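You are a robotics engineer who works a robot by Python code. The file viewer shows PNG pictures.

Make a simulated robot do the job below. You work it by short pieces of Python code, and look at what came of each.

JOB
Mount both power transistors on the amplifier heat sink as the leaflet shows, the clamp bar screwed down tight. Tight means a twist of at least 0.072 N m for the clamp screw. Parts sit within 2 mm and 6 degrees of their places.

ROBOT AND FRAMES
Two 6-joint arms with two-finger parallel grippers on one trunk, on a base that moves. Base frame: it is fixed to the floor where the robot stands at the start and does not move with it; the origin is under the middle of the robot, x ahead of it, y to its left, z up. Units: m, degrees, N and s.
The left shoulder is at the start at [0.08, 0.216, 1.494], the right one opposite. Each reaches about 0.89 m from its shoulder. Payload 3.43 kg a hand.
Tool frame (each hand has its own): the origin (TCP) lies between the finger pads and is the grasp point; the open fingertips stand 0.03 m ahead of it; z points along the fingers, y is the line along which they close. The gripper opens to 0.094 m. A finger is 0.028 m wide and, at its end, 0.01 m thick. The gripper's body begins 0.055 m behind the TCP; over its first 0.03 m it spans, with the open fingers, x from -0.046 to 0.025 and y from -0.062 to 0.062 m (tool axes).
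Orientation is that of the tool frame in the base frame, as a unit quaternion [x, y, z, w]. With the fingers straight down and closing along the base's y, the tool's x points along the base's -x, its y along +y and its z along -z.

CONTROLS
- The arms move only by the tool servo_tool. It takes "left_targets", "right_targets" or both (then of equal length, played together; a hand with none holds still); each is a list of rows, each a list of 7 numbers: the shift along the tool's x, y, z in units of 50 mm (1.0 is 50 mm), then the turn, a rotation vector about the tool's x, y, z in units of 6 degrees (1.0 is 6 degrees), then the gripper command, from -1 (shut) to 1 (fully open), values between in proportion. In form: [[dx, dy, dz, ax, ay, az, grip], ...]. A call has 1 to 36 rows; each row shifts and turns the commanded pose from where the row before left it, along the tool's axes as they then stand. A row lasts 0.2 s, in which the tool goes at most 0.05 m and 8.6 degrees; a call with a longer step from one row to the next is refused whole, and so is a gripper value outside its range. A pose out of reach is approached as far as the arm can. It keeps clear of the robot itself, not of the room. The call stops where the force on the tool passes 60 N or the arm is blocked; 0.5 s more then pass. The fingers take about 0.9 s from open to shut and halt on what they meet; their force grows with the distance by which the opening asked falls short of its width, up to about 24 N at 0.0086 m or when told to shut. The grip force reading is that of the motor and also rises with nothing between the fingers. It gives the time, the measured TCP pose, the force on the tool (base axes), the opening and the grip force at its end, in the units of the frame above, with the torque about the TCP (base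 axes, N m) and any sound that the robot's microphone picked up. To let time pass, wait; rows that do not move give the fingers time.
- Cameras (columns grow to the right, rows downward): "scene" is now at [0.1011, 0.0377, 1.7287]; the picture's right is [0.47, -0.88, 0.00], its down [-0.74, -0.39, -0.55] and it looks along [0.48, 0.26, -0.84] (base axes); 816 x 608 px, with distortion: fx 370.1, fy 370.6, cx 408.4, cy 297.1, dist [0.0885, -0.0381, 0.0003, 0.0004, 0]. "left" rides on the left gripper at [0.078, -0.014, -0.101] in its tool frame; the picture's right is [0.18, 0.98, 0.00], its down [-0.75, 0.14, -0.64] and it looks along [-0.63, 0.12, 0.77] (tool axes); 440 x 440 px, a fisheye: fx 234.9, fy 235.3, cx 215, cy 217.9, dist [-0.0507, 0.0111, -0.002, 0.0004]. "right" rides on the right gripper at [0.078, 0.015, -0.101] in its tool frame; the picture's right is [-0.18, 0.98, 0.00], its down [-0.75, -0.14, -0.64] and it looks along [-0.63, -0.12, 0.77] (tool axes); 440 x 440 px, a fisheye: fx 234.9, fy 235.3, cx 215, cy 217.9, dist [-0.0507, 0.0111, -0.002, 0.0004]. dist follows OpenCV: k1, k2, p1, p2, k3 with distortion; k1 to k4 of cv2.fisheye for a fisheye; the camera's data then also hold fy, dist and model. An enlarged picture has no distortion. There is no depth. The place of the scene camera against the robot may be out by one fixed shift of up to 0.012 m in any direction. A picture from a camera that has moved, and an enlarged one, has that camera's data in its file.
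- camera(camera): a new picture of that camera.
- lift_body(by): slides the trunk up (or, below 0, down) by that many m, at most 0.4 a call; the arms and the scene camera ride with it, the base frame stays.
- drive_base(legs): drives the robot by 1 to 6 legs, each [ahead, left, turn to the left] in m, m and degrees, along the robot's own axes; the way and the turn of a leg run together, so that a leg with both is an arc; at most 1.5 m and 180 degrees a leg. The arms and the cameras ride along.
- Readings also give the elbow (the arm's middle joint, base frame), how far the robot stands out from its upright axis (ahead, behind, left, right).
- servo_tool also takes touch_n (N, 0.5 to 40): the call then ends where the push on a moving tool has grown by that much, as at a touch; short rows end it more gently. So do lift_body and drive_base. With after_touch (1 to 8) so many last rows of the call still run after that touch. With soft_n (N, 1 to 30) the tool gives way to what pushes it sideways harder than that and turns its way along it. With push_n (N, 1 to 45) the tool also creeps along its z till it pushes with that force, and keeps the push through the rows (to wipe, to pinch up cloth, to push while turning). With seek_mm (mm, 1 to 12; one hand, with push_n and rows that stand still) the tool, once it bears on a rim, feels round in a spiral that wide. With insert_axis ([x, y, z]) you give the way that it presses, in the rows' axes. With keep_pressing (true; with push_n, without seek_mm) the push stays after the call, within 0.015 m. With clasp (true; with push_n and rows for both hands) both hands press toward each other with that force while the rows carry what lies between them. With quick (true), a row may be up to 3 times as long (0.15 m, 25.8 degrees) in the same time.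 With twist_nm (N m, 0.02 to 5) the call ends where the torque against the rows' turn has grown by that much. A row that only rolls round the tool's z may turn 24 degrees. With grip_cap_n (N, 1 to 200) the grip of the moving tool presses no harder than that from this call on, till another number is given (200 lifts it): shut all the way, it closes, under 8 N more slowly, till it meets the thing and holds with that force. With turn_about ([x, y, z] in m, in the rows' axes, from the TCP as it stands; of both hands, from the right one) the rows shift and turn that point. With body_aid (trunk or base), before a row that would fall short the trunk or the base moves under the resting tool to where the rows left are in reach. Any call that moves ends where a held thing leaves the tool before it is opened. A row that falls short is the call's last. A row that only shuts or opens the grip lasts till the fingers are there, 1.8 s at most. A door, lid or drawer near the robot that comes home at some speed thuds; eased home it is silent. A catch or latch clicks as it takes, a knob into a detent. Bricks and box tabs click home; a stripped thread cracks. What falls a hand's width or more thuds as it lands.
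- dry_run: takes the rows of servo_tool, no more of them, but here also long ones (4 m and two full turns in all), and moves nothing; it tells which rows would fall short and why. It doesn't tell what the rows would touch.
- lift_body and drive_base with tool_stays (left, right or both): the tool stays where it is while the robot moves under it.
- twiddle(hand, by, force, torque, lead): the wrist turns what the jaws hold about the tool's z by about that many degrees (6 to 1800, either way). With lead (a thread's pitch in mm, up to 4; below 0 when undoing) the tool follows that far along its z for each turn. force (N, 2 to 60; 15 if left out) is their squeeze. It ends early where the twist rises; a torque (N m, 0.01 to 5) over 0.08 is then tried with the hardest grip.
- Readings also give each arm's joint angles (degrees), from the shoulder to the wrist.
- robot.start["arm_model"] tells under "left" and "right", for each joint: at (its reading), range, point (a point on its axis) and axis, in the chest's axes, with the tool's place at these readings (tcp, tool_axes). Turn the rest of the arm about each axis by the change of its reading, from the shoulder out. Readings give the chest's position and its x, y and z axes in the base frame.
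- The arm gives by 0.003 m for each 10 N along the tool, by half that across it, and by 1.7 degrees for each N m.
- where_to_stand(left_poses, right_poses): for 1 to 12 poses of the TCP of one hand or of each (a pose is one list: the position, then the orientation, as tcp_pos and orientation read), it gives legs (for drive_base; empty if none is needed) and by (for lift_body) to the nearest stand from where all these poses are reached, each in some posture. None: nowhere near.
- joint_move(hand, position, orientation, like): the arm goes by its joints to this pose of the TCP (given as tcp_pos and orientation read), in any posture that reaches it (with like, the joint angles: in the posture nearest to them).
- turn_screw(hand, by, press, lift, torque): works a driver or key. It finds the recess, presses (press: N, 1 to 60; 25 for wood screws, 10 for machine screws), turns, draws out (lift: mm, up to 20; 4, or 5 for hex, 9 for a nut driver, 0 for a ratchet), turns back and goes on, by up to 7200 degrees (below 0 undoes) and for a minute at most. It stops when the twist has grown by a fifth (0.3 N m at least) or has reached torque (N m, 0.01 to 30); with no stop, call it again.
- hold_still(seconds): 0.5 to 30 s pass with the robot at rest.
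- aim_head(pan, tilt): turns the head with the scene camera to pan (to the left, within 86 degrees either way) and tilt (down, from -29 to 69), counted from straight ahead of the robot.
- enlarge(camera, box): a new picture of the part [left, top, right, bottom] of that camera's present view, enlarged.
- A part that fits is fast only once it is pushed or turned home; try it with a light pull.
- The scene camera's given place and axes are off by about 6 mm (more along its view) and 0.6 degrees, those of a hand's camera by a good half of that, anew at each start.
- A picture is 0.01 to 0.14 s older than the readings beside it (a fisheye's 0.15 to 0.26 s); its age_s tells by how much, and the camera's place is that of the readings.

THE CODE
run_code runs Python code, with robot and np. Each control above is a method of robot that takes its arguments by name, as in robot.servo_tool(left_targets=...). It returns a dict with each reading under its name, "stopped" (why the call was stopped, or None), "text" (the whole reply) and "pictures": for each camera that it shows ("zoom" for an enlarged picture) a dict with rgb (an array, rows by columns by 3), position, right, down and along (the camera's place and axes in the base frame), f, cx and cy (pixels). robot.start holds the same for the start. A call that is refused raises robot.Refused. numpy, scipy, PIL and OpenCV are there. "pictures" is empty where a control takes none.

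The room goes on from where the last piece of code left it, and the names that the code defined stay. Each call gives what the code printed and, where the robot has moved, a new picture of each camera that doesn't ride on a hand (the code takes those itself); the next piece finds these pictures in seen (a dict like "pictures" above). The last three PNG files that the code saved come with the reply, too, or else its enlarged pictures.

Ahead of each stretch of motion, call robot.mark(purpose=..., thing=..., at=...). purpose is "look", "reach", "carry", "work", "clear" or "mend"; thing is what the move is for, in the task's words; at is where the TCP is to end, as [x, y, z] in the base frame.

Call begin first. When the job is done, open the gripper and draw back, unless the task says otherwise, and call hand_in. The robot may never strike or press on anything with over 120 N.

Request:
begin()

```text
The code runs in /workdir/runs/start0.
time: 0.0
left_tcp_pos: [0.4024, 0.4404, 1.035]
left_orientation: [0.0, 1.0, 0.0, 0.0]
left_wrist_force: [-0.3, -0.6, -0.7]
left_moment: [-0.01, 0.0, -0.01]
left_gripper_width: 0.094
left_grip_force: 0.0
left_joint angles: [35.0, 8.3, 0.0, 106.4, 0.0, -114.7, -35.0]
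left_elbow: [0.1511, 0.2657, 1.1415]
right_tcp_pos: [0.5631, 0.034, 1.1133]
right_orientation: [0.0, 1.0, 0.001, 0.0]
right_wrist_force: [-0.4, -0.1, -0.3]
right_moment: [0.04, 0.01, 0.03]
right_gripper_width: 0.0939
right_grip_force: 0.0
right_joint angles: [-27.4, 35.3, 0.0, 79.5, 0.0, -114.7, 27.4]
right_elbow: [0.2933, -0.1067, 1.2224]
trunk travel left (down, up): [-0.826, 0.014]
robot x, y, heading: [-0.0019, 0.0021, -0.2]
stands out: [0.615, 0.332, 0.503, 0.31]
chest position: [-0.0002, -0.0007, 1.4939]
chest axes: [[1.0, 0.0, -0.0002], [0.0, 1.0, -0.0001], [0.0002, 0.0001, 1.0]]
head pan, tilt: [27.9, 56.8]
at 0 s; pictures: scene
```

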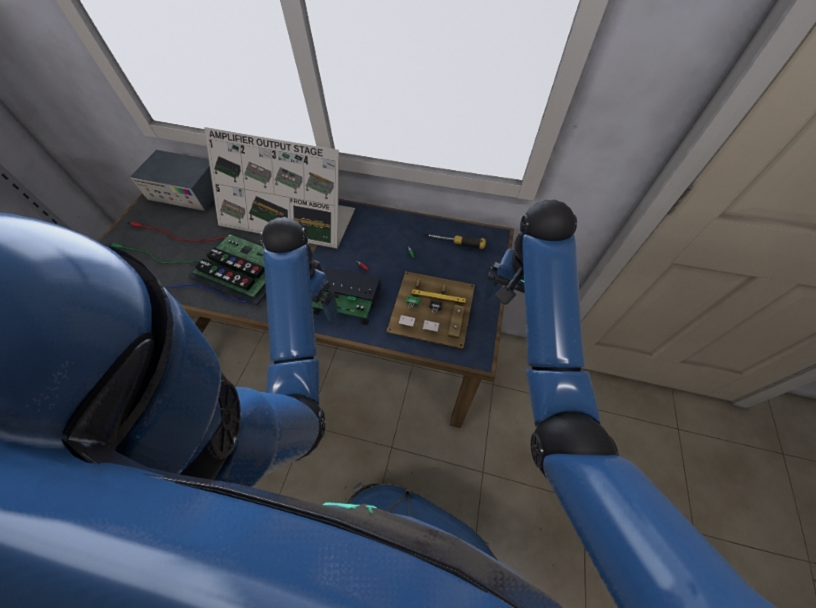

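```python
from PIL import Image
import cv2
def save(p,name): Image.fromarray(p['rgb']).save(name)
print(robot.start.keys())
print(robot.start['arm_model'])
r=robot.enlarge(camera='scene',box=[200,120,350,260]); save(r['pictures']['zoom'],'a.png'); print(r['text'])
r=robot.enlarge(camera='scene',box=[380,260,490,360]); save(r['pictures']['zoom'],'b.png'); tray0=r['pictures']['zoom']
r=robot.enlarge(camera='scene',box=[290,240,400,340]); save(r['pictures']['zoom'],'c.png'); sink0=r['pictures']['zoom']
print({k:v for k,v in sink0.items() if k!='rgb'}, sink0['rgb'].shape)
```

```text
dict_keys(['stopped', 'text', 'time', 'left_tcp_pos', 'left_orientation', 'left_wrist_force', 'left_moment', 'left_gripper_width', 'left_grip_force', 'left_joint angles', 'left_elbow', 'right_tcp_pos', 'right_orientation', 'right_wrist_force', 'right_moment', 'right_gripper_width', 'right_grip_force', 'right_joint angles', 'right_elbow', 'trunk travel left (down, up)', 'robot x, y, heading', 'stands out', 'chest position', 'chest axes', 'head pan, tilt', 'pictures', 'arm_model'])
{'left': {'at': [34.96, 8.28, 0.0, 106.45, 0.0, -114.73, -34.96], 'range': [[-107.0, 107.0], [-66.0, 124.0], [0.0, 0.0], [2.0, 147.0], [-164.0, 164.0], [-115.0, 115.0], [-172.0, 172.0]], 'point': [[0.0796, 0.2155, 0.1021], [0.0797, 0.2155, 0.0003], [0.0925, 0.2245, -0.1073], [0.1525, 0.2664, -0.3531], [0.2409, 0.3282, -0.3441], [0.4016, 0.4406, -0.2537], [0.4016, 0.4406, -0.3237]], 'axis': [[-0.0002, -0.0001, 1.0], [0.573, -0.8195, 0.0], [0.0, 0.0, 0.0], [0.573, -0.8195, 0.0], [-0.7443, -0.5204, -0.4186], [0.5731, -0.8195, 0.0], [-0.0002, -0.0001, 1.0]], 'slides': [False, False, False, False, False, False, False], 'tcp': [0.4016, 0.4406, -0.4587], 'tool_axes': [[-1.0, 0.0, -0.0002], [0.0, 1.0, 0.0001], [0.0002, 0.0001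, -1.0]]}, 'right': {'at': [-27.38, 35.29, 0.0, 79.45, 0.0, -114.74, 27.38], 'range': [[-107.0, 107.0], [-66.0, 124.0], [0.0, 0.0], [2.0, 147.0], [-164.0, 164.0], [-115.0, 115.0], [-172.0, 172.0]], 'point': [[0.0796, -0.2158, 0.1021], [0.0797, -0.2158, 0.0002], [0.1355, -0.1869, -0.0885], [0.2925, -0.1056, -0.2742], [0.3882, -0.056, -0.2652], [0.5623, 0.0342, -0.1748], [0.5623, 0.0342, -0.2448]], 'axis': [[0.0002, 0.0001, -1.0], [0.4598, -0.888, 0.0], [0.0, 0.0, 0.0], [0.4598, -0.888, 0.0], [0.8064, 0.4176, 0.4188], [0.4598, -0.888, 0.0001], [0.0003, 0.0001, -1.0]], 'slides': [False, False, False, False, False, False, False], 'tcp': [0.5624, 0.0342, -0.3798], 'tool_axes': [[-1.0, 0.0001, -0.0003], [0.0001, 1.0, 0.0001], [0.0003, 0.0001, -1.0]]}}
4.41 times; it has an f, cx and cy of its own
{'position': array([0.1011, 0.0377, 1.7287]), 'right': array([ 0.4679, -0.8838,  0.    ]), 'down': array([-0.7393, -0.3915, -0.5478]), 'along': array([ 0.4841,  0.2564, -0.8366]), 'f': 2247.8, 'cx': 789.9, 'cy': 345.4, 'age_s': 0.052} (606, 816, 3)
at 0 s; pictures: a.png, b.png, c.png
```

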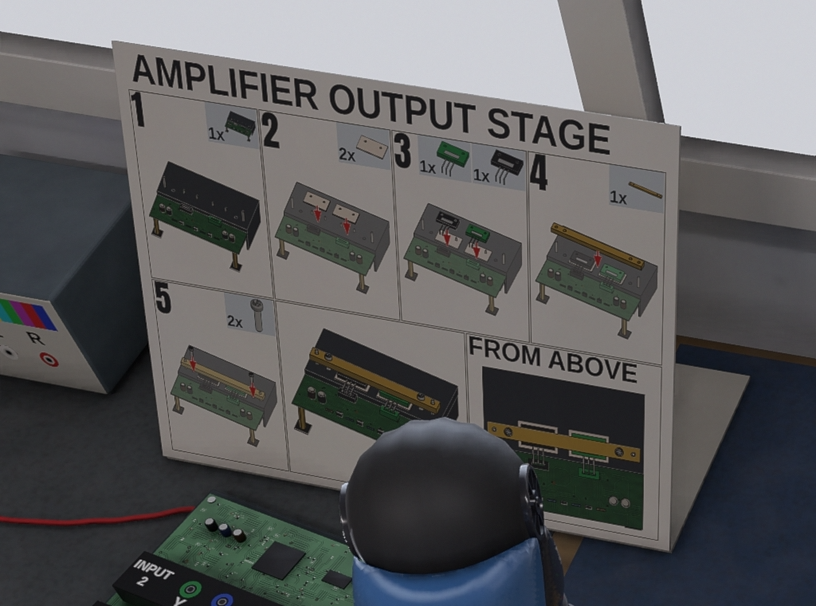

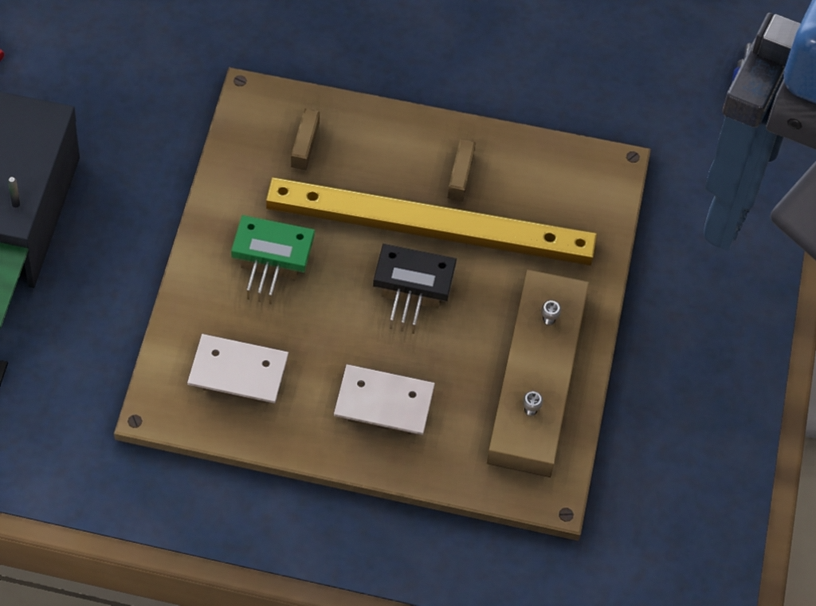

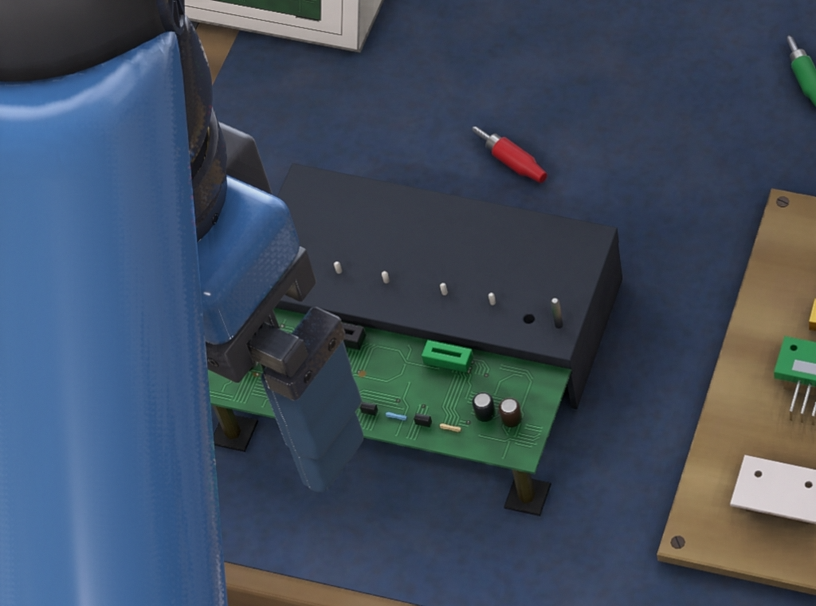

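```python
r=robot.enlarge(camera='scene',box=[235,140,310,195]); save(r['pictures']['zoom'],'a.png'); print(r['text'])
r=robot.enlarge(camera='scene',box=[275,190,345,250]); save(r['pictures']['zoom'],'b.png');
r=robot.enlarge(camera='scene',box=[205,175,295,240]); save(r['pictures']['zoom'],'c.png');
```

```text
11.15 times; it has an f, cx and cy of its own
at 0 s; pictures: a.png, b.png, c.png
```

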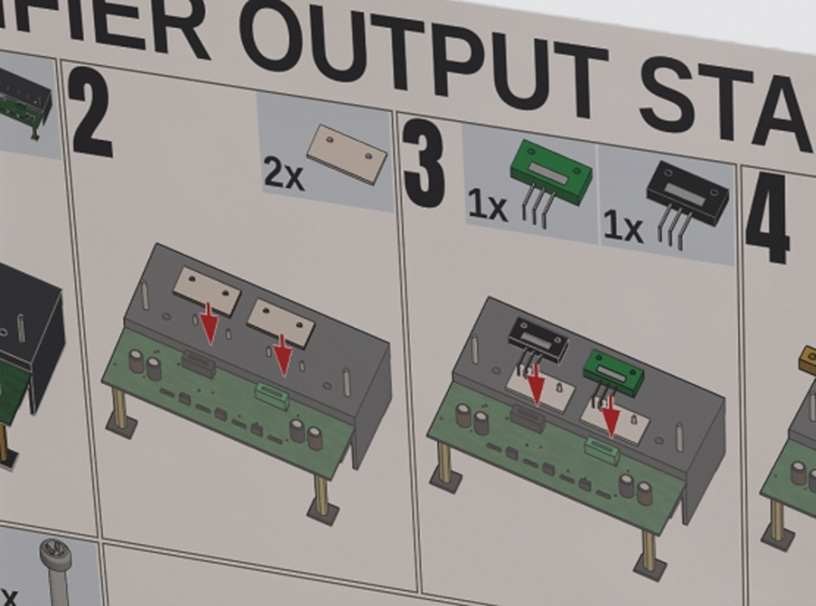

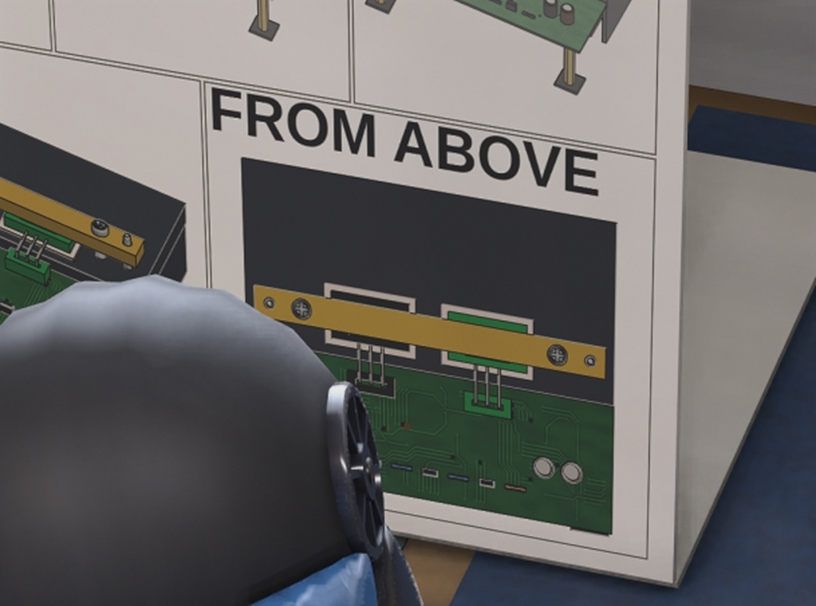

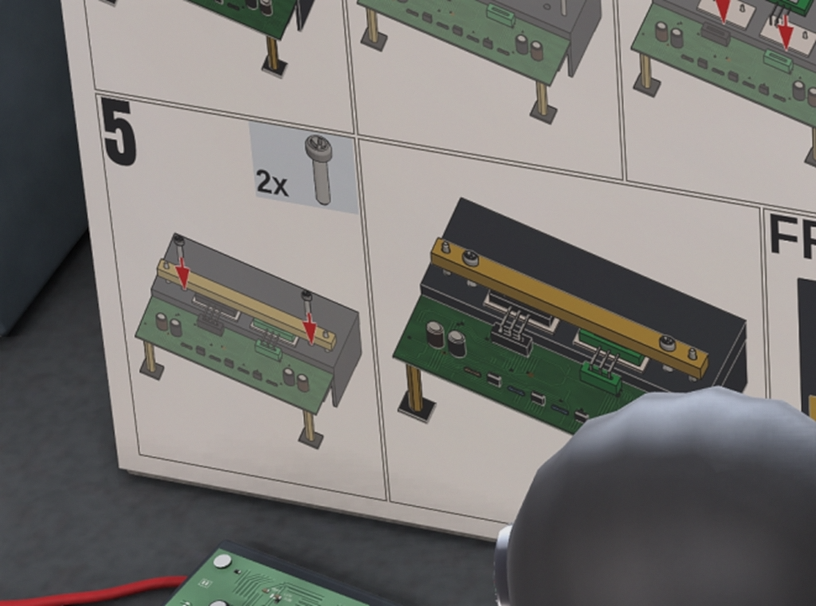

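```python
r=robot.enlarge(camera='scene',box=[410,215,500,275]); save(r['pictures']['zoom'],'a.png'); drv0=r['pictures']['zoom']
r=robot.camera(camera='left'); L0=r['pictures']['left']; save(L0,'b.png')
r=robot.camera(camera='right'); R0=r['pictures']['right']; save(R0,'c.png')
print({k:v for k,v in L0.items() if k!='rgb'})
print({k:v for k,v in R0.items() if k!='rgb'})
```

```text
{'position': array([0.3234, 0.4252, 1.1362]), 'right': array([-0.1834,  0.983 ,  0.    ]), 'down': array([0.7544, 0.1407, 0.6412]), 'along': array([ 0.6303,  0.1177, -0.7674]), 'f': 234.9, 'cx': 215.0, 'cy': 217.9, 'fy': 235.3, 'dist': array([-0.0507,  0.0111, -0.002 ,  0.0004]), 'model': 'fisheye', 'age_s': 0.188}
{'position': array([0.4844, 0.0492, 1.2132]), 'right': array([ 1.840e-01,  9.829e-01, -8.000e-04]), 'down': array([ 0.7535, -0.1405,  0.6423]), 'along': array([ 0.6312, -0.1187, -0.7665]), 'f': 234.9, 'cx': 215.0, 'cy': 217.9, 'fy': 235.3, 'dist': array([-0.0507,  0.0111, -0.002 ,  0.0004]), 'model': 'fisheye', 'age_s': 0.178}
at 0 s; pictures: a.png, b.png, c.png
```

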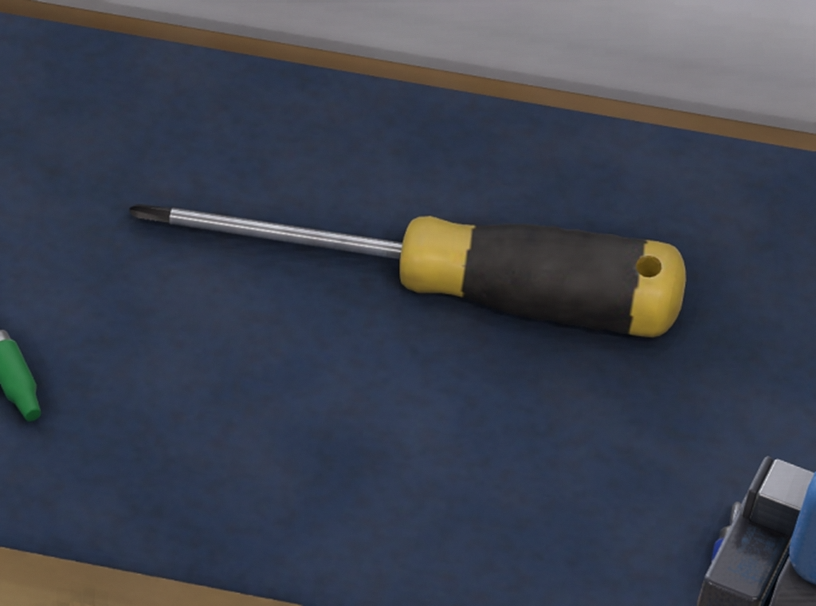

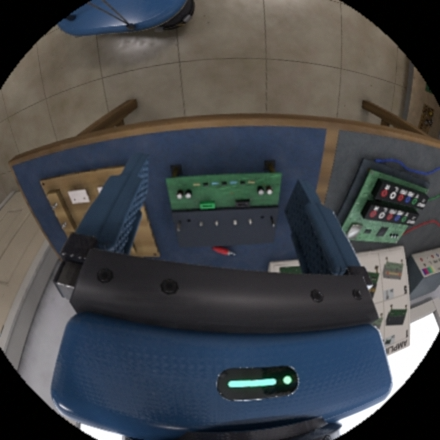

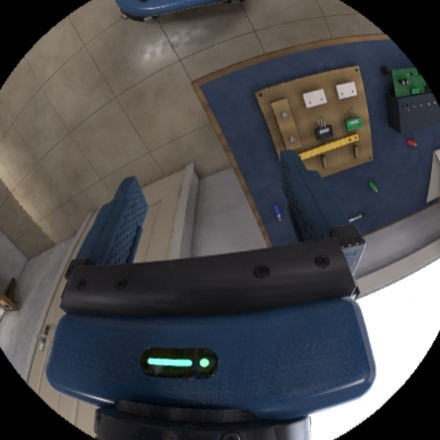

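```python
r=robot.enlarge(camera='left',box=[160,150,290,260]); Ls0=r['pictures']['zoom']; save(Ls0,'a.png'); print(r['text'],Ls0['rgb'].shape)
r=robot.enlarge(camera='right',box=[250,55,385,190]); Rt0=r['pictures']['zoom']; save(Rt0,'b.png'); print(r['text'],Rt0['rgb'].shape)
r=robot.enlarge(camera='left',box=[30,150,170,280]); Lt0=r['pictures']['zoom']; save(Lt0,'c.png'); print(r['text'],Lt0['rgb'].shape)
for p in (Ls0,Rt0,Lt0): print({k:v for k,v in p.items() if k!='rgb'})
```

```text
3.17 times; it has an f, cx and cy of its own (440, 440, 3)
1.70 times; it has an f, cx and cy of its own (440, 440, 3)
2.05 times; it has an f, cx and cy of its own (440, 440, 3)
{'position': array([0.3234, 0.4252, 1.1362]), 'right': array([-0.1834,  0.983 ,  0.    ]), 'down': array([0.7544, 0.1407, 0.6412]), 'along': array([ 0.6303,  0.1177, -0.7674]), 'f': 743.9, 'cx': 183.8, 'cy': 265.5, 'age_s': 0.188}
{'position': array([0.4844, 0.0492, 1.2132]), 'right': array([ 1.840e-01,  9.829e-01, -8.000e-04]), 'down': array([ 0.7535, -0.1405,  0.6423]), 'along': array([ 0.6312, -0.1187, -0.7665]), 'f': 398.8, 'cx': -60.4, 'cy': 483.0, 'age_s': 0.178}
{'position': array([0.3234, 0.4252, 1.1362]), 'right': array([-0.1834,  0.983 ,  0.    ]), 'down': array([0.7544, 0.1407, 0.6412]), 'along': array([ 0.6303,  0.1177, -0.7674]), 'f': 482.5, 'cx': 533.5, 'cy': 228.8, 'age_s': 0.188}
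at 0 s; pictures: a.png, b.png, c.png
```

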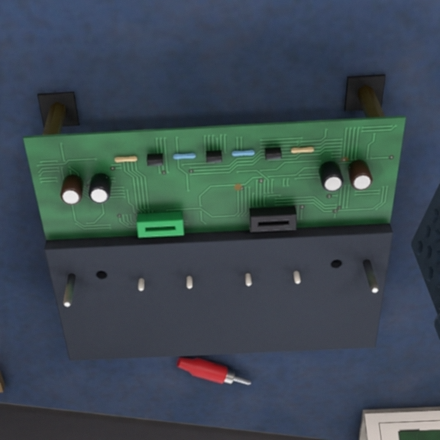

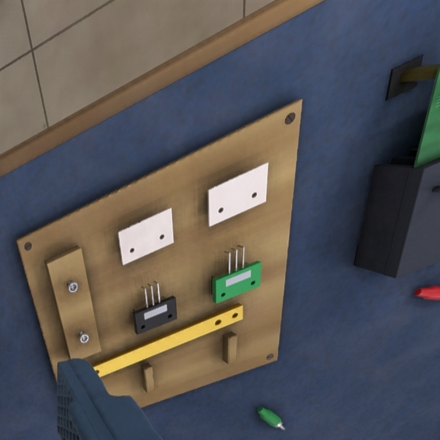

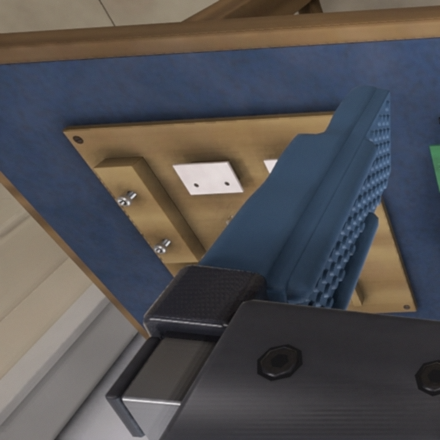

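```python
def zoom(cam,box):
    r=robot.enlarge(camera=cam,box=list(box)); return r['pictures']['zoom']
def ray(p,u,v):
    if p.get('model')=='fisheye':
        K=np.array([[p['f'],0,p['cx']],[0,p['fy'],p['cy']],[0,0,1]])
        x,y=cv2.fisheye.undistortPoints(np.array([[[u,v]]],float),K,np.array(p['dist'],float))[0,0]
    elif 'dist' in p:
        K=np.array([[p['f'],0,p['cx']],[0,p['fy'],p['cy']],[0,0,1]])
        x,y=cv2.undistortPoints(np.array([[[u,v]]],float),K,np.array(p['dist'],float))[0,0]
    else:
        x=(u-p['cx'])/p['f']; y=(v-p['cy'])/p['f']
    d=x*np.array(p['right'])+y*np.array(p['down'])+np.array(p['along'])
    return np.array(p['position']),d/np.linalg.norm(d)
def tri(obs):
    A=np.zeros((3,3));b=np.zeros(3);rs=[]
    for p,u,v in obs:
        o,d=ray(p,u,v); M=np.eye(3)-np.outer(d,d); A+=M; b+=M@o; rs.append((o,M))
    X=np.linalg.solve(A,b)
    return X,[round(1000*np.linalg.norm(M@(X-o)),1) for o,M in rs]
def onz(p,u,v,z):
    o,d=ray(p,u,v); return o+d*(z-o[2])/d[2]
def proj(p,X):
    d=np.array(X)-p['position']; x=d@p['right'];y=d@p['down'];z=d@p['along']
    return np.array([p['cx']+p['f']*x/z,p['cy']+p['f']*y/z])
def show(p,name,box=None,s=2,grid=20,marks=()):
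    im=p['rgb'] if isinstance(p,dict) else p
    if box is None: box=[0,0,im.shape[1],im.shape[0]]
    l,t,rr,b=box
    im=cv2.resize(im[t:b,l:rr],None,fx=s,fy=s,interpolation=cv2.INTER_CUBIC).copy()
    if grid:
        for x in range((l+grid-1)//grid*grid,rr,grid):
            X=int(round((x-l+.5)*s-.5)); cv2.line(im,(X,0),(X,6),(255,255,0),1); cv2.putText(im,str(x),(X-10,18),0,0.35,(255,255,0),1)
        for y in range((t+grid-1)//grid*grid,b,grid):
            Y=int(round((y-t+.5)*s-.5)); cv2.line(im,(0,Y),(6,Y),(255,255,0),1); cv2.putText(im,str(y),(8,Y+4),0,0.35,(255,255,0),1)
    for m in marks:
        X=int(round((m[0]-l+.5)*s-.5));Y=int(round((m[1]-t+.5)*s-.5))
        cv2.drawMarker(im,(X,Y),(255,0,0) if len(m)<3 else m[2],cv2.MARKER_CROSS,9,1)
    Image.fromarray(im).save(name)
np.set_printoptions(precision=4,suppress=True)
S_sink=zoom('scene',[315,265,385,325]); S_tray=zoom('scene',[385,265,480,350])
L_sink=zoom('left',[168,180,283,250])
R_tray=zoom('right',[265,70,375,170]); 
show(S_sink,'a.png',s=1.5,grid=50); show(L_sink,'b.png',s=2,grid=40); show(R_tray,'c.png',s=2,grid=40)
for p in (S_sink,S_tray,L_sink,R_tray): print(p['f'],p['cx'],p['cy'],p['rgb'].shape)
```

```text
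3747.3 996.7 323.9 (606, 816, 3)
2646.2 236.4 228.7 (606, 816, 3)
866.3 177.6 231.3 (440, 440, 3)
524.2 -115.6 531.2 (440, 440, 3)
at 0 s; pictures: a.png, b.png, c.png
```

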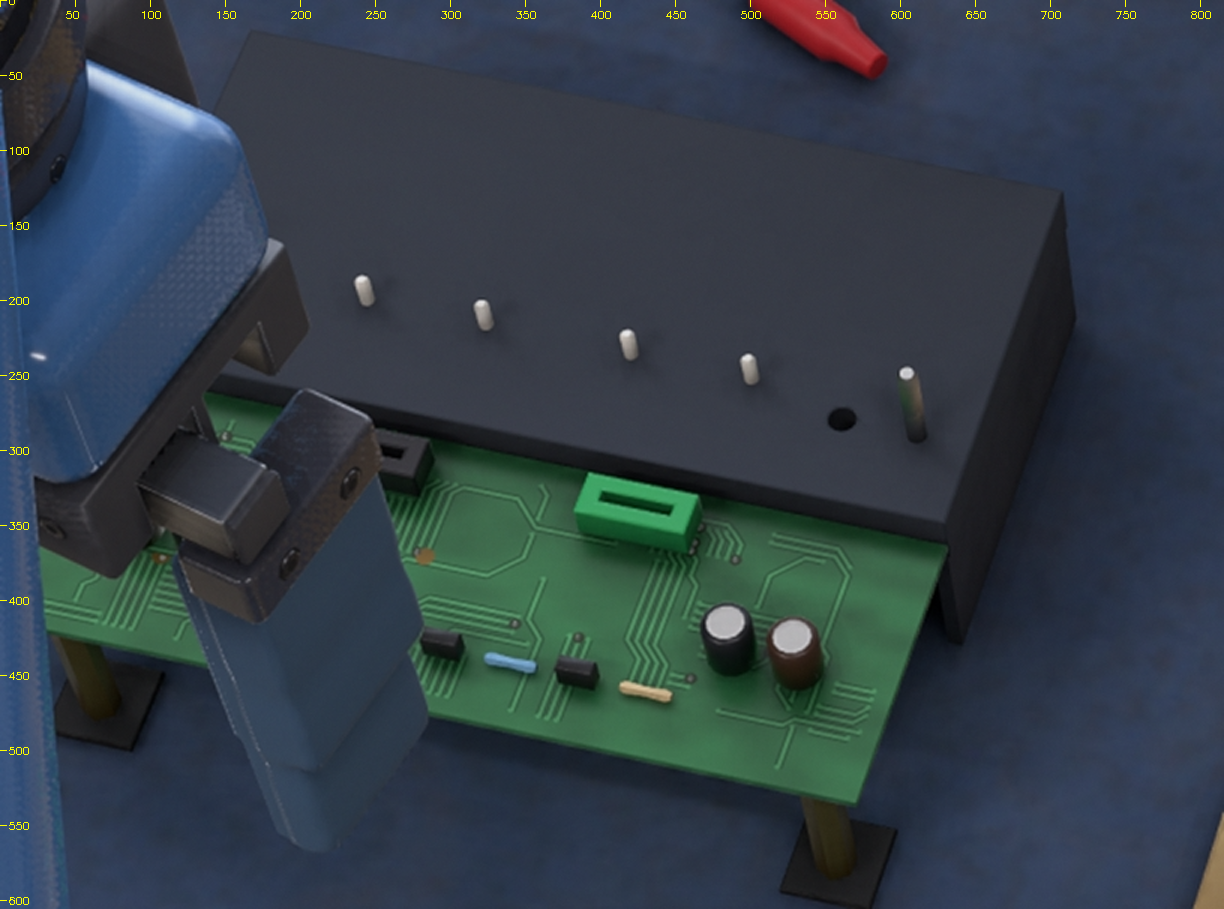

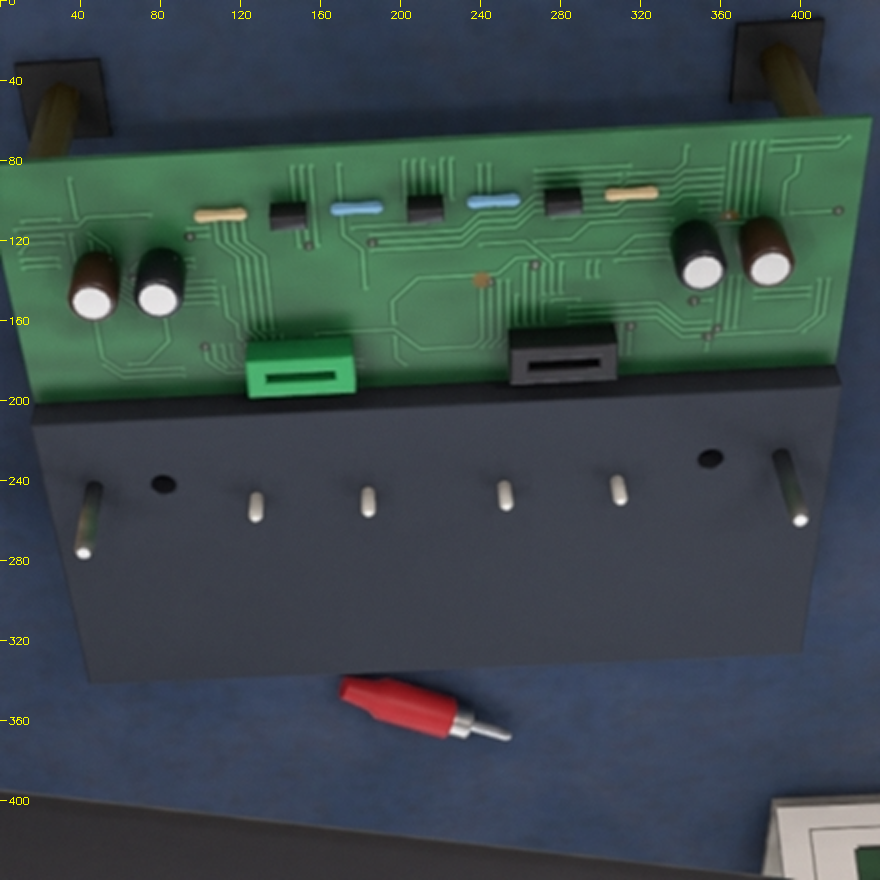

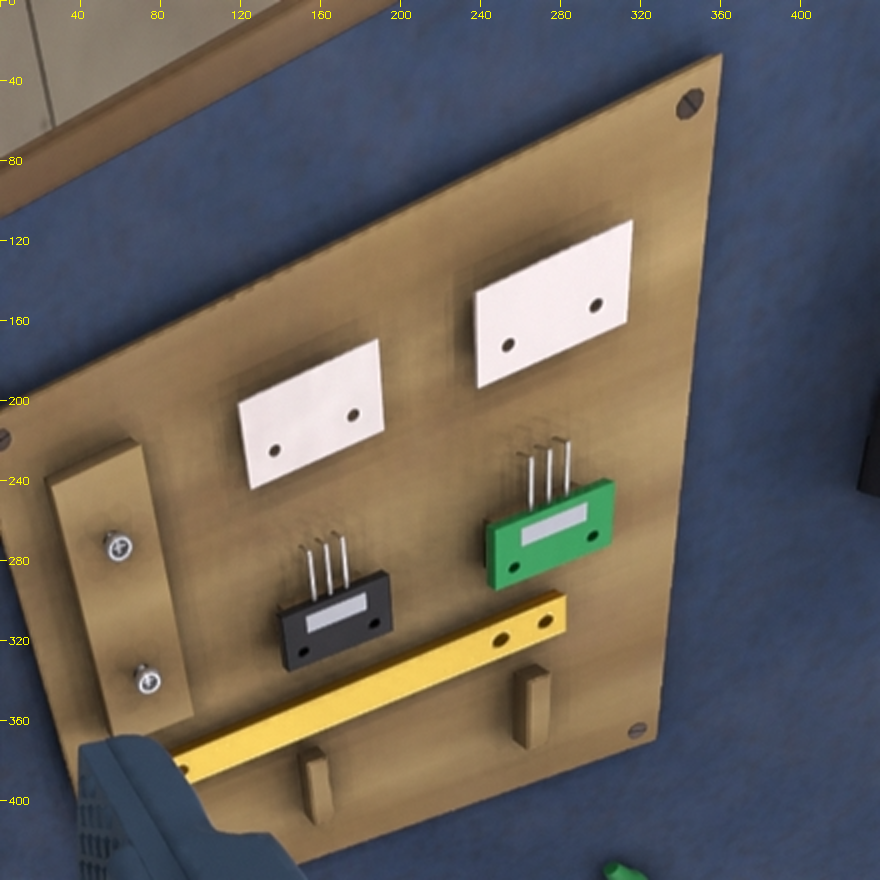

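```python
show(S_tray,'a.png',s=1.5,grid=50)
obs={'holeR':[(S_sink,842/1.5,419/1.5),(L_sink,81.5,242)],
'postRtop':[(S_sink,907/1.5,373/1.5),(L_sink,41.5,276.5)],
'cap1':[(S_sink,792/1.5,636/1.5),(L_sink,46,150.5)],
'cap2':[(S_sink,725/1.5,621/1.5),(L_sink,79,149.5)],
'cornerFR':[(S_sink,1062/1.5,192/1.5),(L_sink,45,341)],
'cornerFL':[(S_sink,254/1.5,31/1.5),(L_sink,401,325.5)],
'cornerNR':[(S_sink,945/1.5,523/1.5),(L_sink,16,212.5)],
'pin4':[(S_sink,748/1.5,359/1.5),(L_sink,128,258)],
'pin1':[(S_sink,362/1.5,280/1.5),(L_sink,310,250)],
'foot':[(S_sink,897/1.5,828/1.5),(L_sink,8,31)],
}
for k,o in obs.items(): print(k,*tri(o))
```

```text
holeR [0.5707 0.4272 0.8466] [np.float64(3.8), np.float64(3.8)]
postRtop [0.5736 0.4125 0.8684] [np.float64(3.9), np.float64(3.9)]
cap1 [0.5243 0.4084 0.8482] [np.float64(3.3), np.float64(3.3)]
cap2 [0.5214 0.4213 0.848 ] [np.float64(3.4), np.float64(3.4)]
cornerFR [0.6346 0.4167 0.8488] [np.float64(3.9), np.float64(3.9)]
cornerFL [0.5895 0.5765 0.8539] [np.float64(4.5), np.float64(4.5)]
cornerNR [0.5606 0.3981 0.845 ] [np.float64(3.7), np.float64(3.7)]
pin4 [0.5708 0.4477 0.8527] [np.float64(4.0), np.float64(4.0)]
pin1 [0.5503 0.5224 0.855 ] [np.float64(4.3), np.float64(4.3)]
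foot [0.5124 0.386  0.7961] [np.float64(5.6), np.float64(5.6)]
at 0 s; pictures: a.png
```

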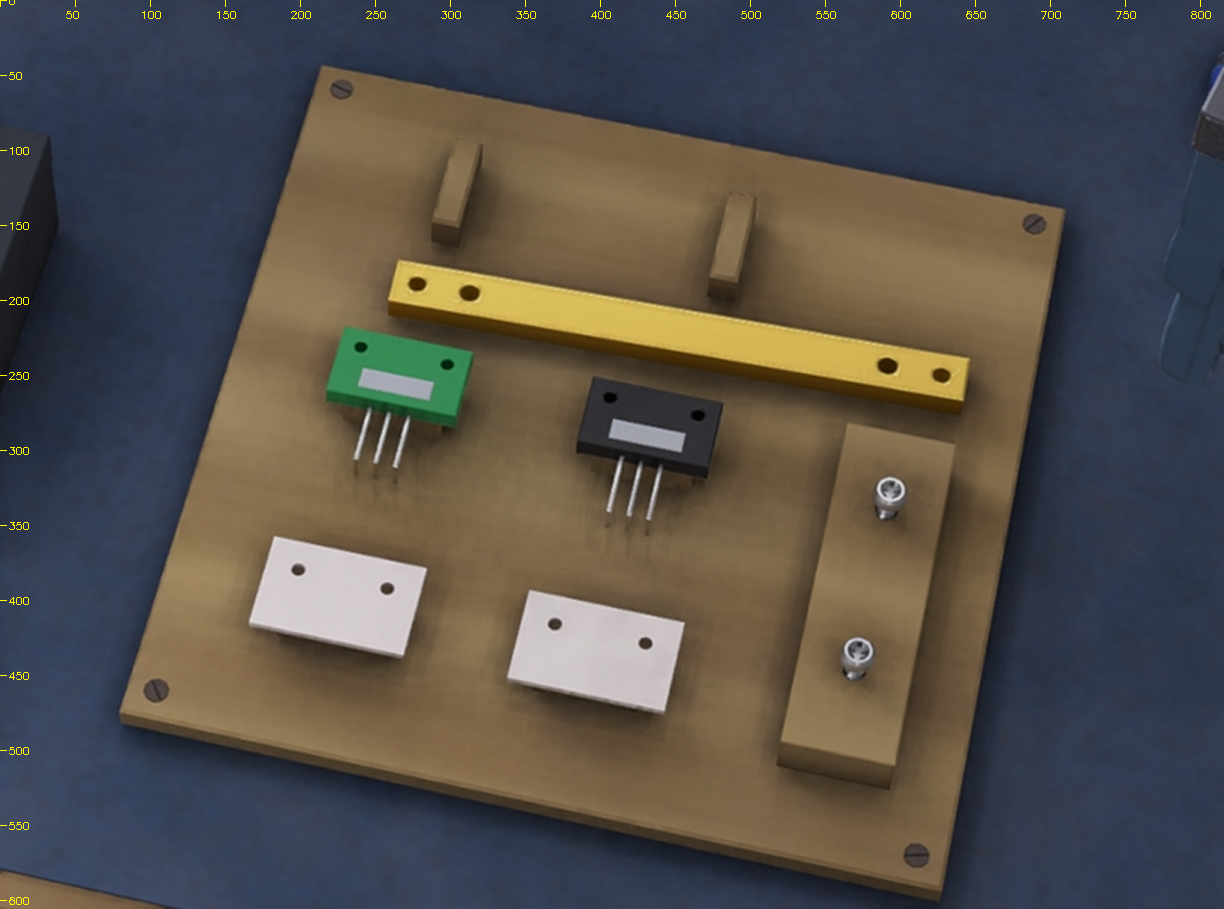

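```python
def S(u,v): return (S_tray,u/1.5,v/1.5)
def R(u,v): return (R_tray,u/2,v/2)
obsT={'padA_h1':[S(298,570),R(596,305)],'padA_h2':[S(387,589),R(508,345)],
'padB_h1':[S(555,624),R(353,414.5)],'padB_h2':[S(645.5,643.5),R(274.5,450.5)],
'grn_h1':[S(360.5,347),R(592.5,536)],'grn_h2':[S(447.5,364.5),R(514,567.5)],
'blk_h1':[S(610,397.5),R(374.5,623.5)],'blk_h2':[S(698,415),R(303,652)],
'bar_h1':[S(417,284),R(545.5,621.5)],'bar_h2':[S(469,293),R(501,639.5)],
'scr1':[S(858,652),R(119,547)],'scr2':[S(891,491),R(149,681)],
'trayscrew_NL':[S(156,690.5),R(689.5,103.5)],'trayscrew_FL':[S(341,89.5),R(637,731)],
'blockNL':[S(781,743),R(142,445)],
'ribtop':[S(432,224),R(527,672)],
}
for k,o in obsT.items(): print(k,*tri(o))
```

```text
padA_h1 [0.5609 0.2981 0.8102] [np.float64(0.8), np.float64(0.8)]
padA_h2 [0.5672 0.2745 0.8092] [np.float64(1.0), np.float64(1.0)]
padB_h1 [0.5787 0.23   0.8084] [np.float64(1.5), np.float64(1.5)]
padB_h2 [0.5851 0.2063 0.8072] [np.float64(1.7), np.float64(1.7)]
grn_h1 [0.6314 0.3167 0.811 ] [np.float64(0.3), np.float64(0.3)]
grn_h2 [0.6379 0.293  0.8101] [np.float64(0.5), np.float64(0.5)]
blk_h1 [0.6509 0.2493 0.8066] [np.float64(0.9), np.float64(0.9)]
blk_h2 [0.6582 0.2257 0.8042] [np.float64(1.2), np.float64(1.2)]
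bar_h1 [0.6644 0.3161 0.7994] [np.float64(0.3), np.float64(0.3)]
bar_h2 [0.6691 0.302  0.7983] [np.float64(0.4), np.float64(0.4)]
scr1 [0.6038 0.1537 0.8163] [np.float64(2.5), np.float64(2.5)]
scr2 [0.6569 0.1674 0.8096] [np.float64(2.0), np.float64(2.0)]
trayscrew_NL [0.5166 0.317  0.7989] [np.float64(0.9), np.float64(0.9)]
trayscrew_FL [0.721  0.3704 0.7915] [np.float64(0.4), np.float64(0.4)]
blockNL [0.5747 0.162  0.8082] [np.float64(1.8), np.float64(1.8)]
ribtop [0.6931 0.326  0.7832] [np.float64(2.0), np.float64(2.0)]
at 0 s; pictures: none, as the robot has not moved
```

```python
sc0=robot.start['pictures']['scene']
print({k:v for k,v in sc0.items() if k!='rgb'})
yaw=np.radians(15.5); n_=np.array([np.cos(yaw),np.sin(yaw),0]); t_=np.array([-np.sin(yaw),np.cos(yaw),0])
def uv(X): return np.array([X@n_,X@t_,X[2]])
zt=0.785
for nm,(u,v,z) in {'tip':(129,210,zt+.012),'collar':(401,250,zt+.014),'butt':(686,292,zt+.016),'hTop':(590,232,zt+.016),'hBot':(580,328,zt+.016),'back1':(400,75,zt),'back2':(800,146,zt)}.items():
    X=onz(drv0,u,v,z); print(nm,X,uv(X))
for nm,(u,v) in {'FRcorner':(494,377),'BRcorner':(512,229),'front':(330,341),'Redge':(503,300)}.items():
    X=onz(sc0,u,v,zt); print(nm,X,uv(X))
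S_wide=zoom('scene',[380,190,560,400]); show(S_wide,'a.png',s=1.5,grid=50)
S_base=zoom('scene',[300,380,560,600]); show(S_base,'b.png',s=1,grid=50)
```

```text
{'position': array([0.1011, 0.0377, 1.7287]), 'right': array([ 0.4679, -0.8838,  0.    ]), 'down': array([-0.7393, -0.3915, -0.5478]), 'along': array([ 0.4841,  0.2564, -0.8366]), 'f': 370.1, 'cx': 408.4, 'cy': 297.1, 'fy': 370.6, 'dist': array([ 0.0885, -0.0381,  0.0003,  0.0004,  0.    ]), 'model': 'radial', 'age_s': 0.052}
tip [0.8863 0.3934 0.797 ] [0.9592 0.1422 0.797 ]
collar [0.9137 0.2956 0.799 ] [0.9595 0.0407 0.799 ]
butt [0.9418 0.1954 0.801 ] [ 0.9597 -0.0634  0.801 ]
hTop [0.9525 0.2373 0.801 ] [ 0.9813 -0.0259  0.801 ]
hBot [0.9079 0.2229 0.801 ] [ 0.9344 -0.0279  0.801 ]
back1 [1.0082 0.3366 0.785 ] [1.0615 0.055  0.785 ]
back2 [1.0453 0.1867 0.785 ] [ 1.0572 -0.0994  0.785 ]
FRcorner [0.5299 0.0081 0.785 ] [ 0.5128 -0.1338  0.785 ]
BRcorner [1.0596 0.1435 0.785 ] [ 1.0595 -0.1449  0.785 ]
front [0.4135 0.453  0.785 ] [0.5195 0.326  0.785 ]
Redge [0.7714 0.07   0.785 ] [ 0.7621 -0.1387  0.785 ]
at 0 s; pictures: a.png, b.png
```

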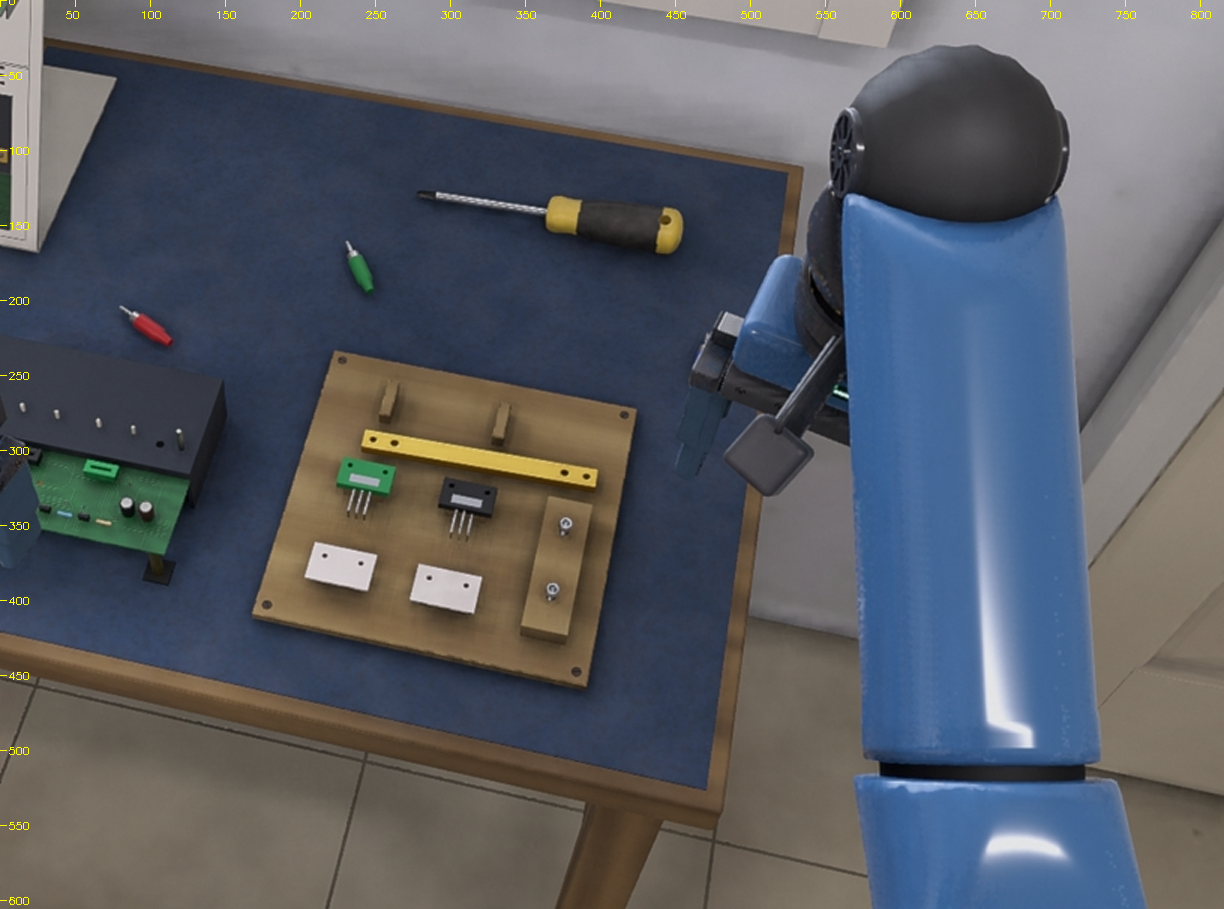

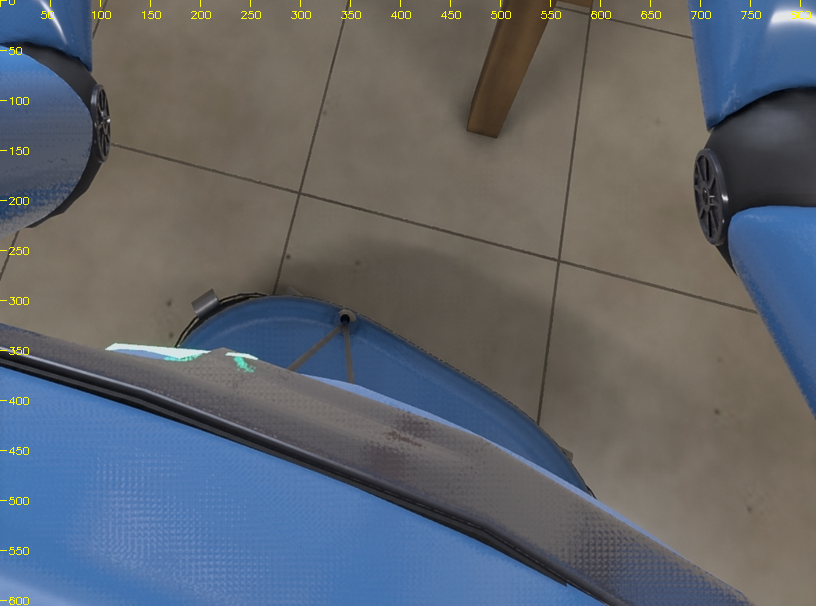

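```python
from scipy.spatial.transform import Rotation as Rot, Slerp
from scipy.optimize import least_squares
AM=robot.start['arm_model']
def fk(hand,q):
    m=AM[hand]; Rm=np.eye(3); p=np.zeros(3); pts=[]
    for i in range(7):
        a=np.array(m['axis'][i],float); c=np.array(m['point'][i]); pts.append(Rm@c+p)
        if np.linalg.norm(a)<.5: continue
        Ri=Rot.from_rotvec(a/np.linalg.norm(a)*np.radians(q[i]-m['at'][i])).as_matrix()
        p=p+Rm@(c-Ri@c); Rm=Rm@Ri
    R0_=Rot.from_matrix(np.array(m['tool_axes']).T).as_matrix()
    return Rm@np.array(m['tcp'])+p, Rm@R0_, pts
IDX=[0,1,3,4,5,6]
def ik(hand,P,Rt,q0=None):
    m=AM[hand]; q0=np.array(m['at'] if q0 is None else q0,float)
    def f(x):
        q=np.zeros(7); q[IDX]=x; p,Rr,_=fk(hand,q)
        return np.r_[(p-P)*10,Rot.from_matrix(Rr@Rt.T).as_rotvec()]
    s=least_squares(f,q0[IDX],x_scale=30); q=np.zeros(7); q[IDX]=s.x
    return q,np.linalg.norm(s.fun)
def Rz(d): return Rot.from_euler('z',d,degrees=True).as_matrix()
RD=np.diag([-1.,1,-1])
def W(u,v,z): return u*n_+v*t_+np.array([0,0,z])
def chk(hand,stand,P,Rt,q0=None):
    bu,bv,h,cz=stand; Rb=Rz(15.5+h); c=W(bu,bv,cz)
    q,e=ik(hand,Rb.T@(P-c),Rb.T@Rt,q0); return q,e
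def down(y): return Rz(15.5+y)@RD
for stand in [(0.22,0.15,20,1.36),(0.22,0.15,20,1.49),(0.24,0.10,10,1.36),(0.24,0.10,10,1.49)]:
    print(stand)
    for nm,hand,P,Rt in [('L padA','left',W(.615,.125,.835),down(0)),('L screw','left',W(.68,-.02,.85),down(0)),('L bar','left',W(.73,.06,.83),down(-90)),('L sink','left',W(.67,.32,.93),down(0)),('L sink90','left',W(.67,.32,.93),down(-90)),
        ('L drive R','left',W(.665,.255,1.06),down(0)),('L drive L','left',W(.665,.385,1.06),down(0)),('R drv','right',W(.96,.02,.825),down(-90)),('R padB','right',W(.615,.055,.835),down(0)),('R sink','right',W(.67,.35,.93),down(0))]:
        q,e=chk(hand,stand,P,Rt); print('  ',nm,q.round(0),round(e,3))
for nm,(u,v,z) in {'leafBR':(337,248,.785),'leafBL':(217,224,.785),'basefront':(430,500,.25),'basefrontL':(385,485,.25),'leg':(456,426,0)}.items():
    print(nm,uv(onz(sc0,u,v,z)),onz(sc0,u,v,z))
```

```text
(0.22, 0.15, 20, 1.36)
   L padA [-53.  18.   0.  80.   0. -99.  33.] 0.0
   L screw [-61.  52.   0.  24.   0. -76.  41.] 0.0
   L bar [-52.  53.   0.  18.   0. -71. -58.] 0.0
   L sink [ -28.   19.    0.   97.    0. -116.    8.] 0.0
   L sink90 [ -28.   19.    0.   97.    0. -116.  -82.] 0.0
   L drive R [ -36.   30.    0.  106.    0. -136.   16.] 0.0
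   L drive L [ -19.   28.    0.  110.    0. -137.   -1.] 0.0
   R drv [ 16.  48.   0.  27.  -0. -75.  94.] 0.0
   R padB [   2.  -15.    0.  119.   -0. -104.   18.] 0.0
   R sink [ -31.   23.    0.   91.    0. -114.   51.] 0.0
(0.22, 0.15, 20, 1.49)
   L padA [-53.  23.   0.  49.   0. -72.  33.] 0.0
   L screw [-61.  45.   0.  12.   0. -42.  41.] 0.367
   L bar [-52.  43.   0.  12.   0. -39. -58.] 0.413
   L sink [-28.  16.   0.  78.   0. -94.   8.] 0.0
   L sink90 [-28.  16.   0.  78.   0. -94. -82.] 0.0
   L drive R [ -36.   20.    0.   95.    0. -115.   16.] 0.0
   L drive L [ -19.   17.    0.   99.    0. -117.   -1.] 0.0
   R drv [ 16.  43.   0.  12.  -0. -39.  94.] 0.395
   R padB [  2. -13.   0.  94.  -0. -80.  18.] 0.0
   R sink [-31.  21.   0.  71.   0. -91.  51.] 0.0
(0.24, 0.1, 10, 1.36)
   L padA [ -41.    6.    0.   98.    0. -103.   31.] 0.0
   L screw [-51.  29.   0.  66.   0. -95.  41.] 0.0
   L bar [-41.  28.   0.  65.   0. -93. -59.] 0.0
   L sink [ -11.    9.    0.  111.    0. -120.    1.] 0.0
   L sink90 [ -11.    9.    0.  111.    0. -120.  -89.] 0.0
   L drive R [ -20.   21.    0.  121.    0. -142.   10.] 0.0
   L drive L [  -1.   21.    0.  121.    0. -142.   -9.] 0.0
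   R drv [ -1.  55.   0.  12.  -0. -64. 101.] 0.072
   R padB [ -21.   -8.    0.  113.    0. -105.   31.] 0.0
   R sink [ -45.   34.    0.   73.    0. -107.   55.] 0.0
(0.24, 0.1, 10, 1.49)
   L padA [-41.   8.   0.  72.   0. -79.  31.] 0.0
   L screw [-51.  45.   0.  12.   0. -57.  41.] 0.001
   L bar [-41.  43.   0.  12.   0. -53. -59.] 0.046
   L sink [-11.   5.   0.  92.   0. -97.   1.] 0.0
   L sink90 [-11.   5.   0.  92.   0. -97. -89.] 0.0
   L drive R [ -20.   10.    0.  110.    0. -120.   10.] 0.0
   L drive L [  -1.    9.    0.  111.    0. -120.   -9.] 0.0
   R drv [ -1.  43.   0.  12.   0. -35. 101.] 0.514
   R padB [-21.  -7.   0.  88.   0. -81.  31.] 0.0
   R sink [-45.  35.   0.  47.   0. -82.  55.] 0.0
leafBR [0.8502 0.4155 0.785 ] [0.7082 0.6276 0.785 ]
leafBL [0.8617 0.8443 0.785 ] [0.6047 1.0439 0.785 ]
basefront [ 0.2514 -0.0353  0.25  ] [0.2517 0.0332 0.25  ]
basefrontL [0.2617 0.128  0.25  ] [0.218  0.1933 0.25  ]
leg [ 0.5821 -0.1057  0.    ] [0.5892 0.0537 0.    ]
at 0 s; pictures: none, as the robot has not moved
```

```python
poses=[('L padA','left',W(.615,.125,.90),down(0)),('L screw','left',W(.68,-.02,.84),down(0)),('L bar','left',W(.73,.06,.82),down(-90)),('L sinkL','left',W(.67,.35,.93),down(0)),('R drv','right',W(.96,.02,.82),down(-90))]
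res=[]
for bu in (0.19,0.21,0.23):
  for bv in (0.06,0.10,0.14):
    for h in (20,25,30,35):
      for cz in (1.36,1.39,1.42):
        st=(bu,bv,h,cz); mg=[]
        for nm,hand,P,Rt in poses:
            q,e=chk(hand,st,P,Rt); mg.append(min(q[5]+115,(q[3]-14)/3)-100*e)
        res.append((min(mg),st,np.round(mg,1)))
res.sort(key=lambda x:-x[0])
for r_ in res[:10]: print(r_)
st=res[0][1]
for cz in (1.46,1.49):
  for P in (W(.665,.255,1.07),W(.665,.385,1.07),W(.68,.2,1.07)):
    print(cz,chk('left',st[:3]+(cz,),P,down(0)))
```

```text
(np.float64(1.4247642082767684), (0.23, 0.06, 30, 1.36), array([ 4. , 10.2,  6.2,  1.4, 10.6]))
(np.float64(-0.2604168214584346), (0.23, 0.06, 25, 1.36), array([ 2.8, 12.7,  9.9, -0.3,  7.4]))
(np.float64(-0.5396646279206259), (0.23, 0.1, 25, 1.36), array([ 3.9,  8.8,  6.2, -0.5,  8.9]))
(np.float64(-1.0245590903681152), (0.23, 0.06, 25, 1.39), array([ 7.9,  9.9,  5.9,  4.7, -1. ]))
(np.float64(-1.7459555598801857), (0.21, 0.06, 25, 1.36), array([ 4. , 10. ,  5.9,  1.4, -1.7]))
(np.float64(-1.7510765671648412), (0.23, 0.06, 20, 1.36), array([ 1.7, 14.8, 12.8, -1.8, -0.8]))
(np.float64(-2.004615443028577), (0.23, 0.1, 20, 1.36), array([ 2.7, 11.5,  9.9, -2. ,  4.6]))
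(np.float64(-2.0062974738244668), (0.23, 0.14, 20, 1.36), array([ 4.1,  6.5,  5.3, -2. ,  6.3]))
(np.float64(-2.4586430105340806), (0.23, 0.06, 35, 1.36), array([ 5.2,  7.2, -2.5,  3.3, 12.8]))
(np.float64(-2.5047740197006156), (0.23, 0.1, 30, 1.36), array([ 5.1,  5. , -2.5,  1.1, 11.6]))
1.46 (array([ -33.7983,   24.2577,    0.    ,   96.3586,    0.0124, -120.6226,
          3.8046]), np.float64(3.266654675617539e-09))
1.46 (array([ -18.2509,   25.577 ,    0.    ,   94.1963,    0.0099, -119.7825,
        -11.7441]), np.float64(1.4002542959016577e-08))
1.46 (array([ -40.0303,   27.4142,    0.    ,   91.1541,    0.013 , -118.5734,
         10.0366]), np.float64(8.348052453210418e-08))
1.49 (array([ -33.7991,   22.5042,    0.    ,   93.3778,    0.0123, -115.8883,
          3.8045]), np.float64(1.0922416295204739e-09))
1.49 (array([ -18.2516,   23.8774,    0.    ,   91.1983,    0.0099, -115.0848,
        -11.7442]), np.float64(1.0475099588828012e-08))
1.49 (array([ -40.0312,   25.7905,    0.    ,   88.1239,    0.0129, -113.9195,
         10.0364]), np.float64(1.912509770023342e-08))
at 0 s; pictures: none, as the robot has not moved
```

```python
for z in (0.1,0.3):
    print(z,[onz(S_base,u,v,z)[:2].round(3).tolist() for u,v in [(175,348),(205,295),(270,294),(350,310),(450,360),(520,408),(572,455),(595,497)]])
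print([uv(onz(S_base,u,v,0)).round(3) for u,v in [(467,131),(497,137)]])
F1=zoom('scene',[305,280,345,325]); show(F1,'a.png',s=1,grid=0)
F2=zoom('left',[70,145,170,265]); show(F2,'b.png',s=1.5,grid=0)
F3=zoom('left',[270,165,370,285]); show(F3,'c.png',s=1.5,grid=0)
```

```text
0.1 [[0.11, 0.304], [0.183, 0.302], [0.226, 0.224], [0.26, 0.118], [0.269, -0.028], [0.262, -0.132], [0.245, -0.21], [0.217, -0.252]]
0.3 [[0.109, 0.271], [0.173, 0.27], [0.21, 0.201], [0.24, 0.108], [0.249, -0.02], [0.242, -0.111], [0.228, -0.18], [0.203, -0.217]]
[array([ 0.579, -0.08 ,  0.   ]), array([ 0.58 , -0.127,  0.   ])]
at 0 s; pictures: a.png, b.png, c.png
```

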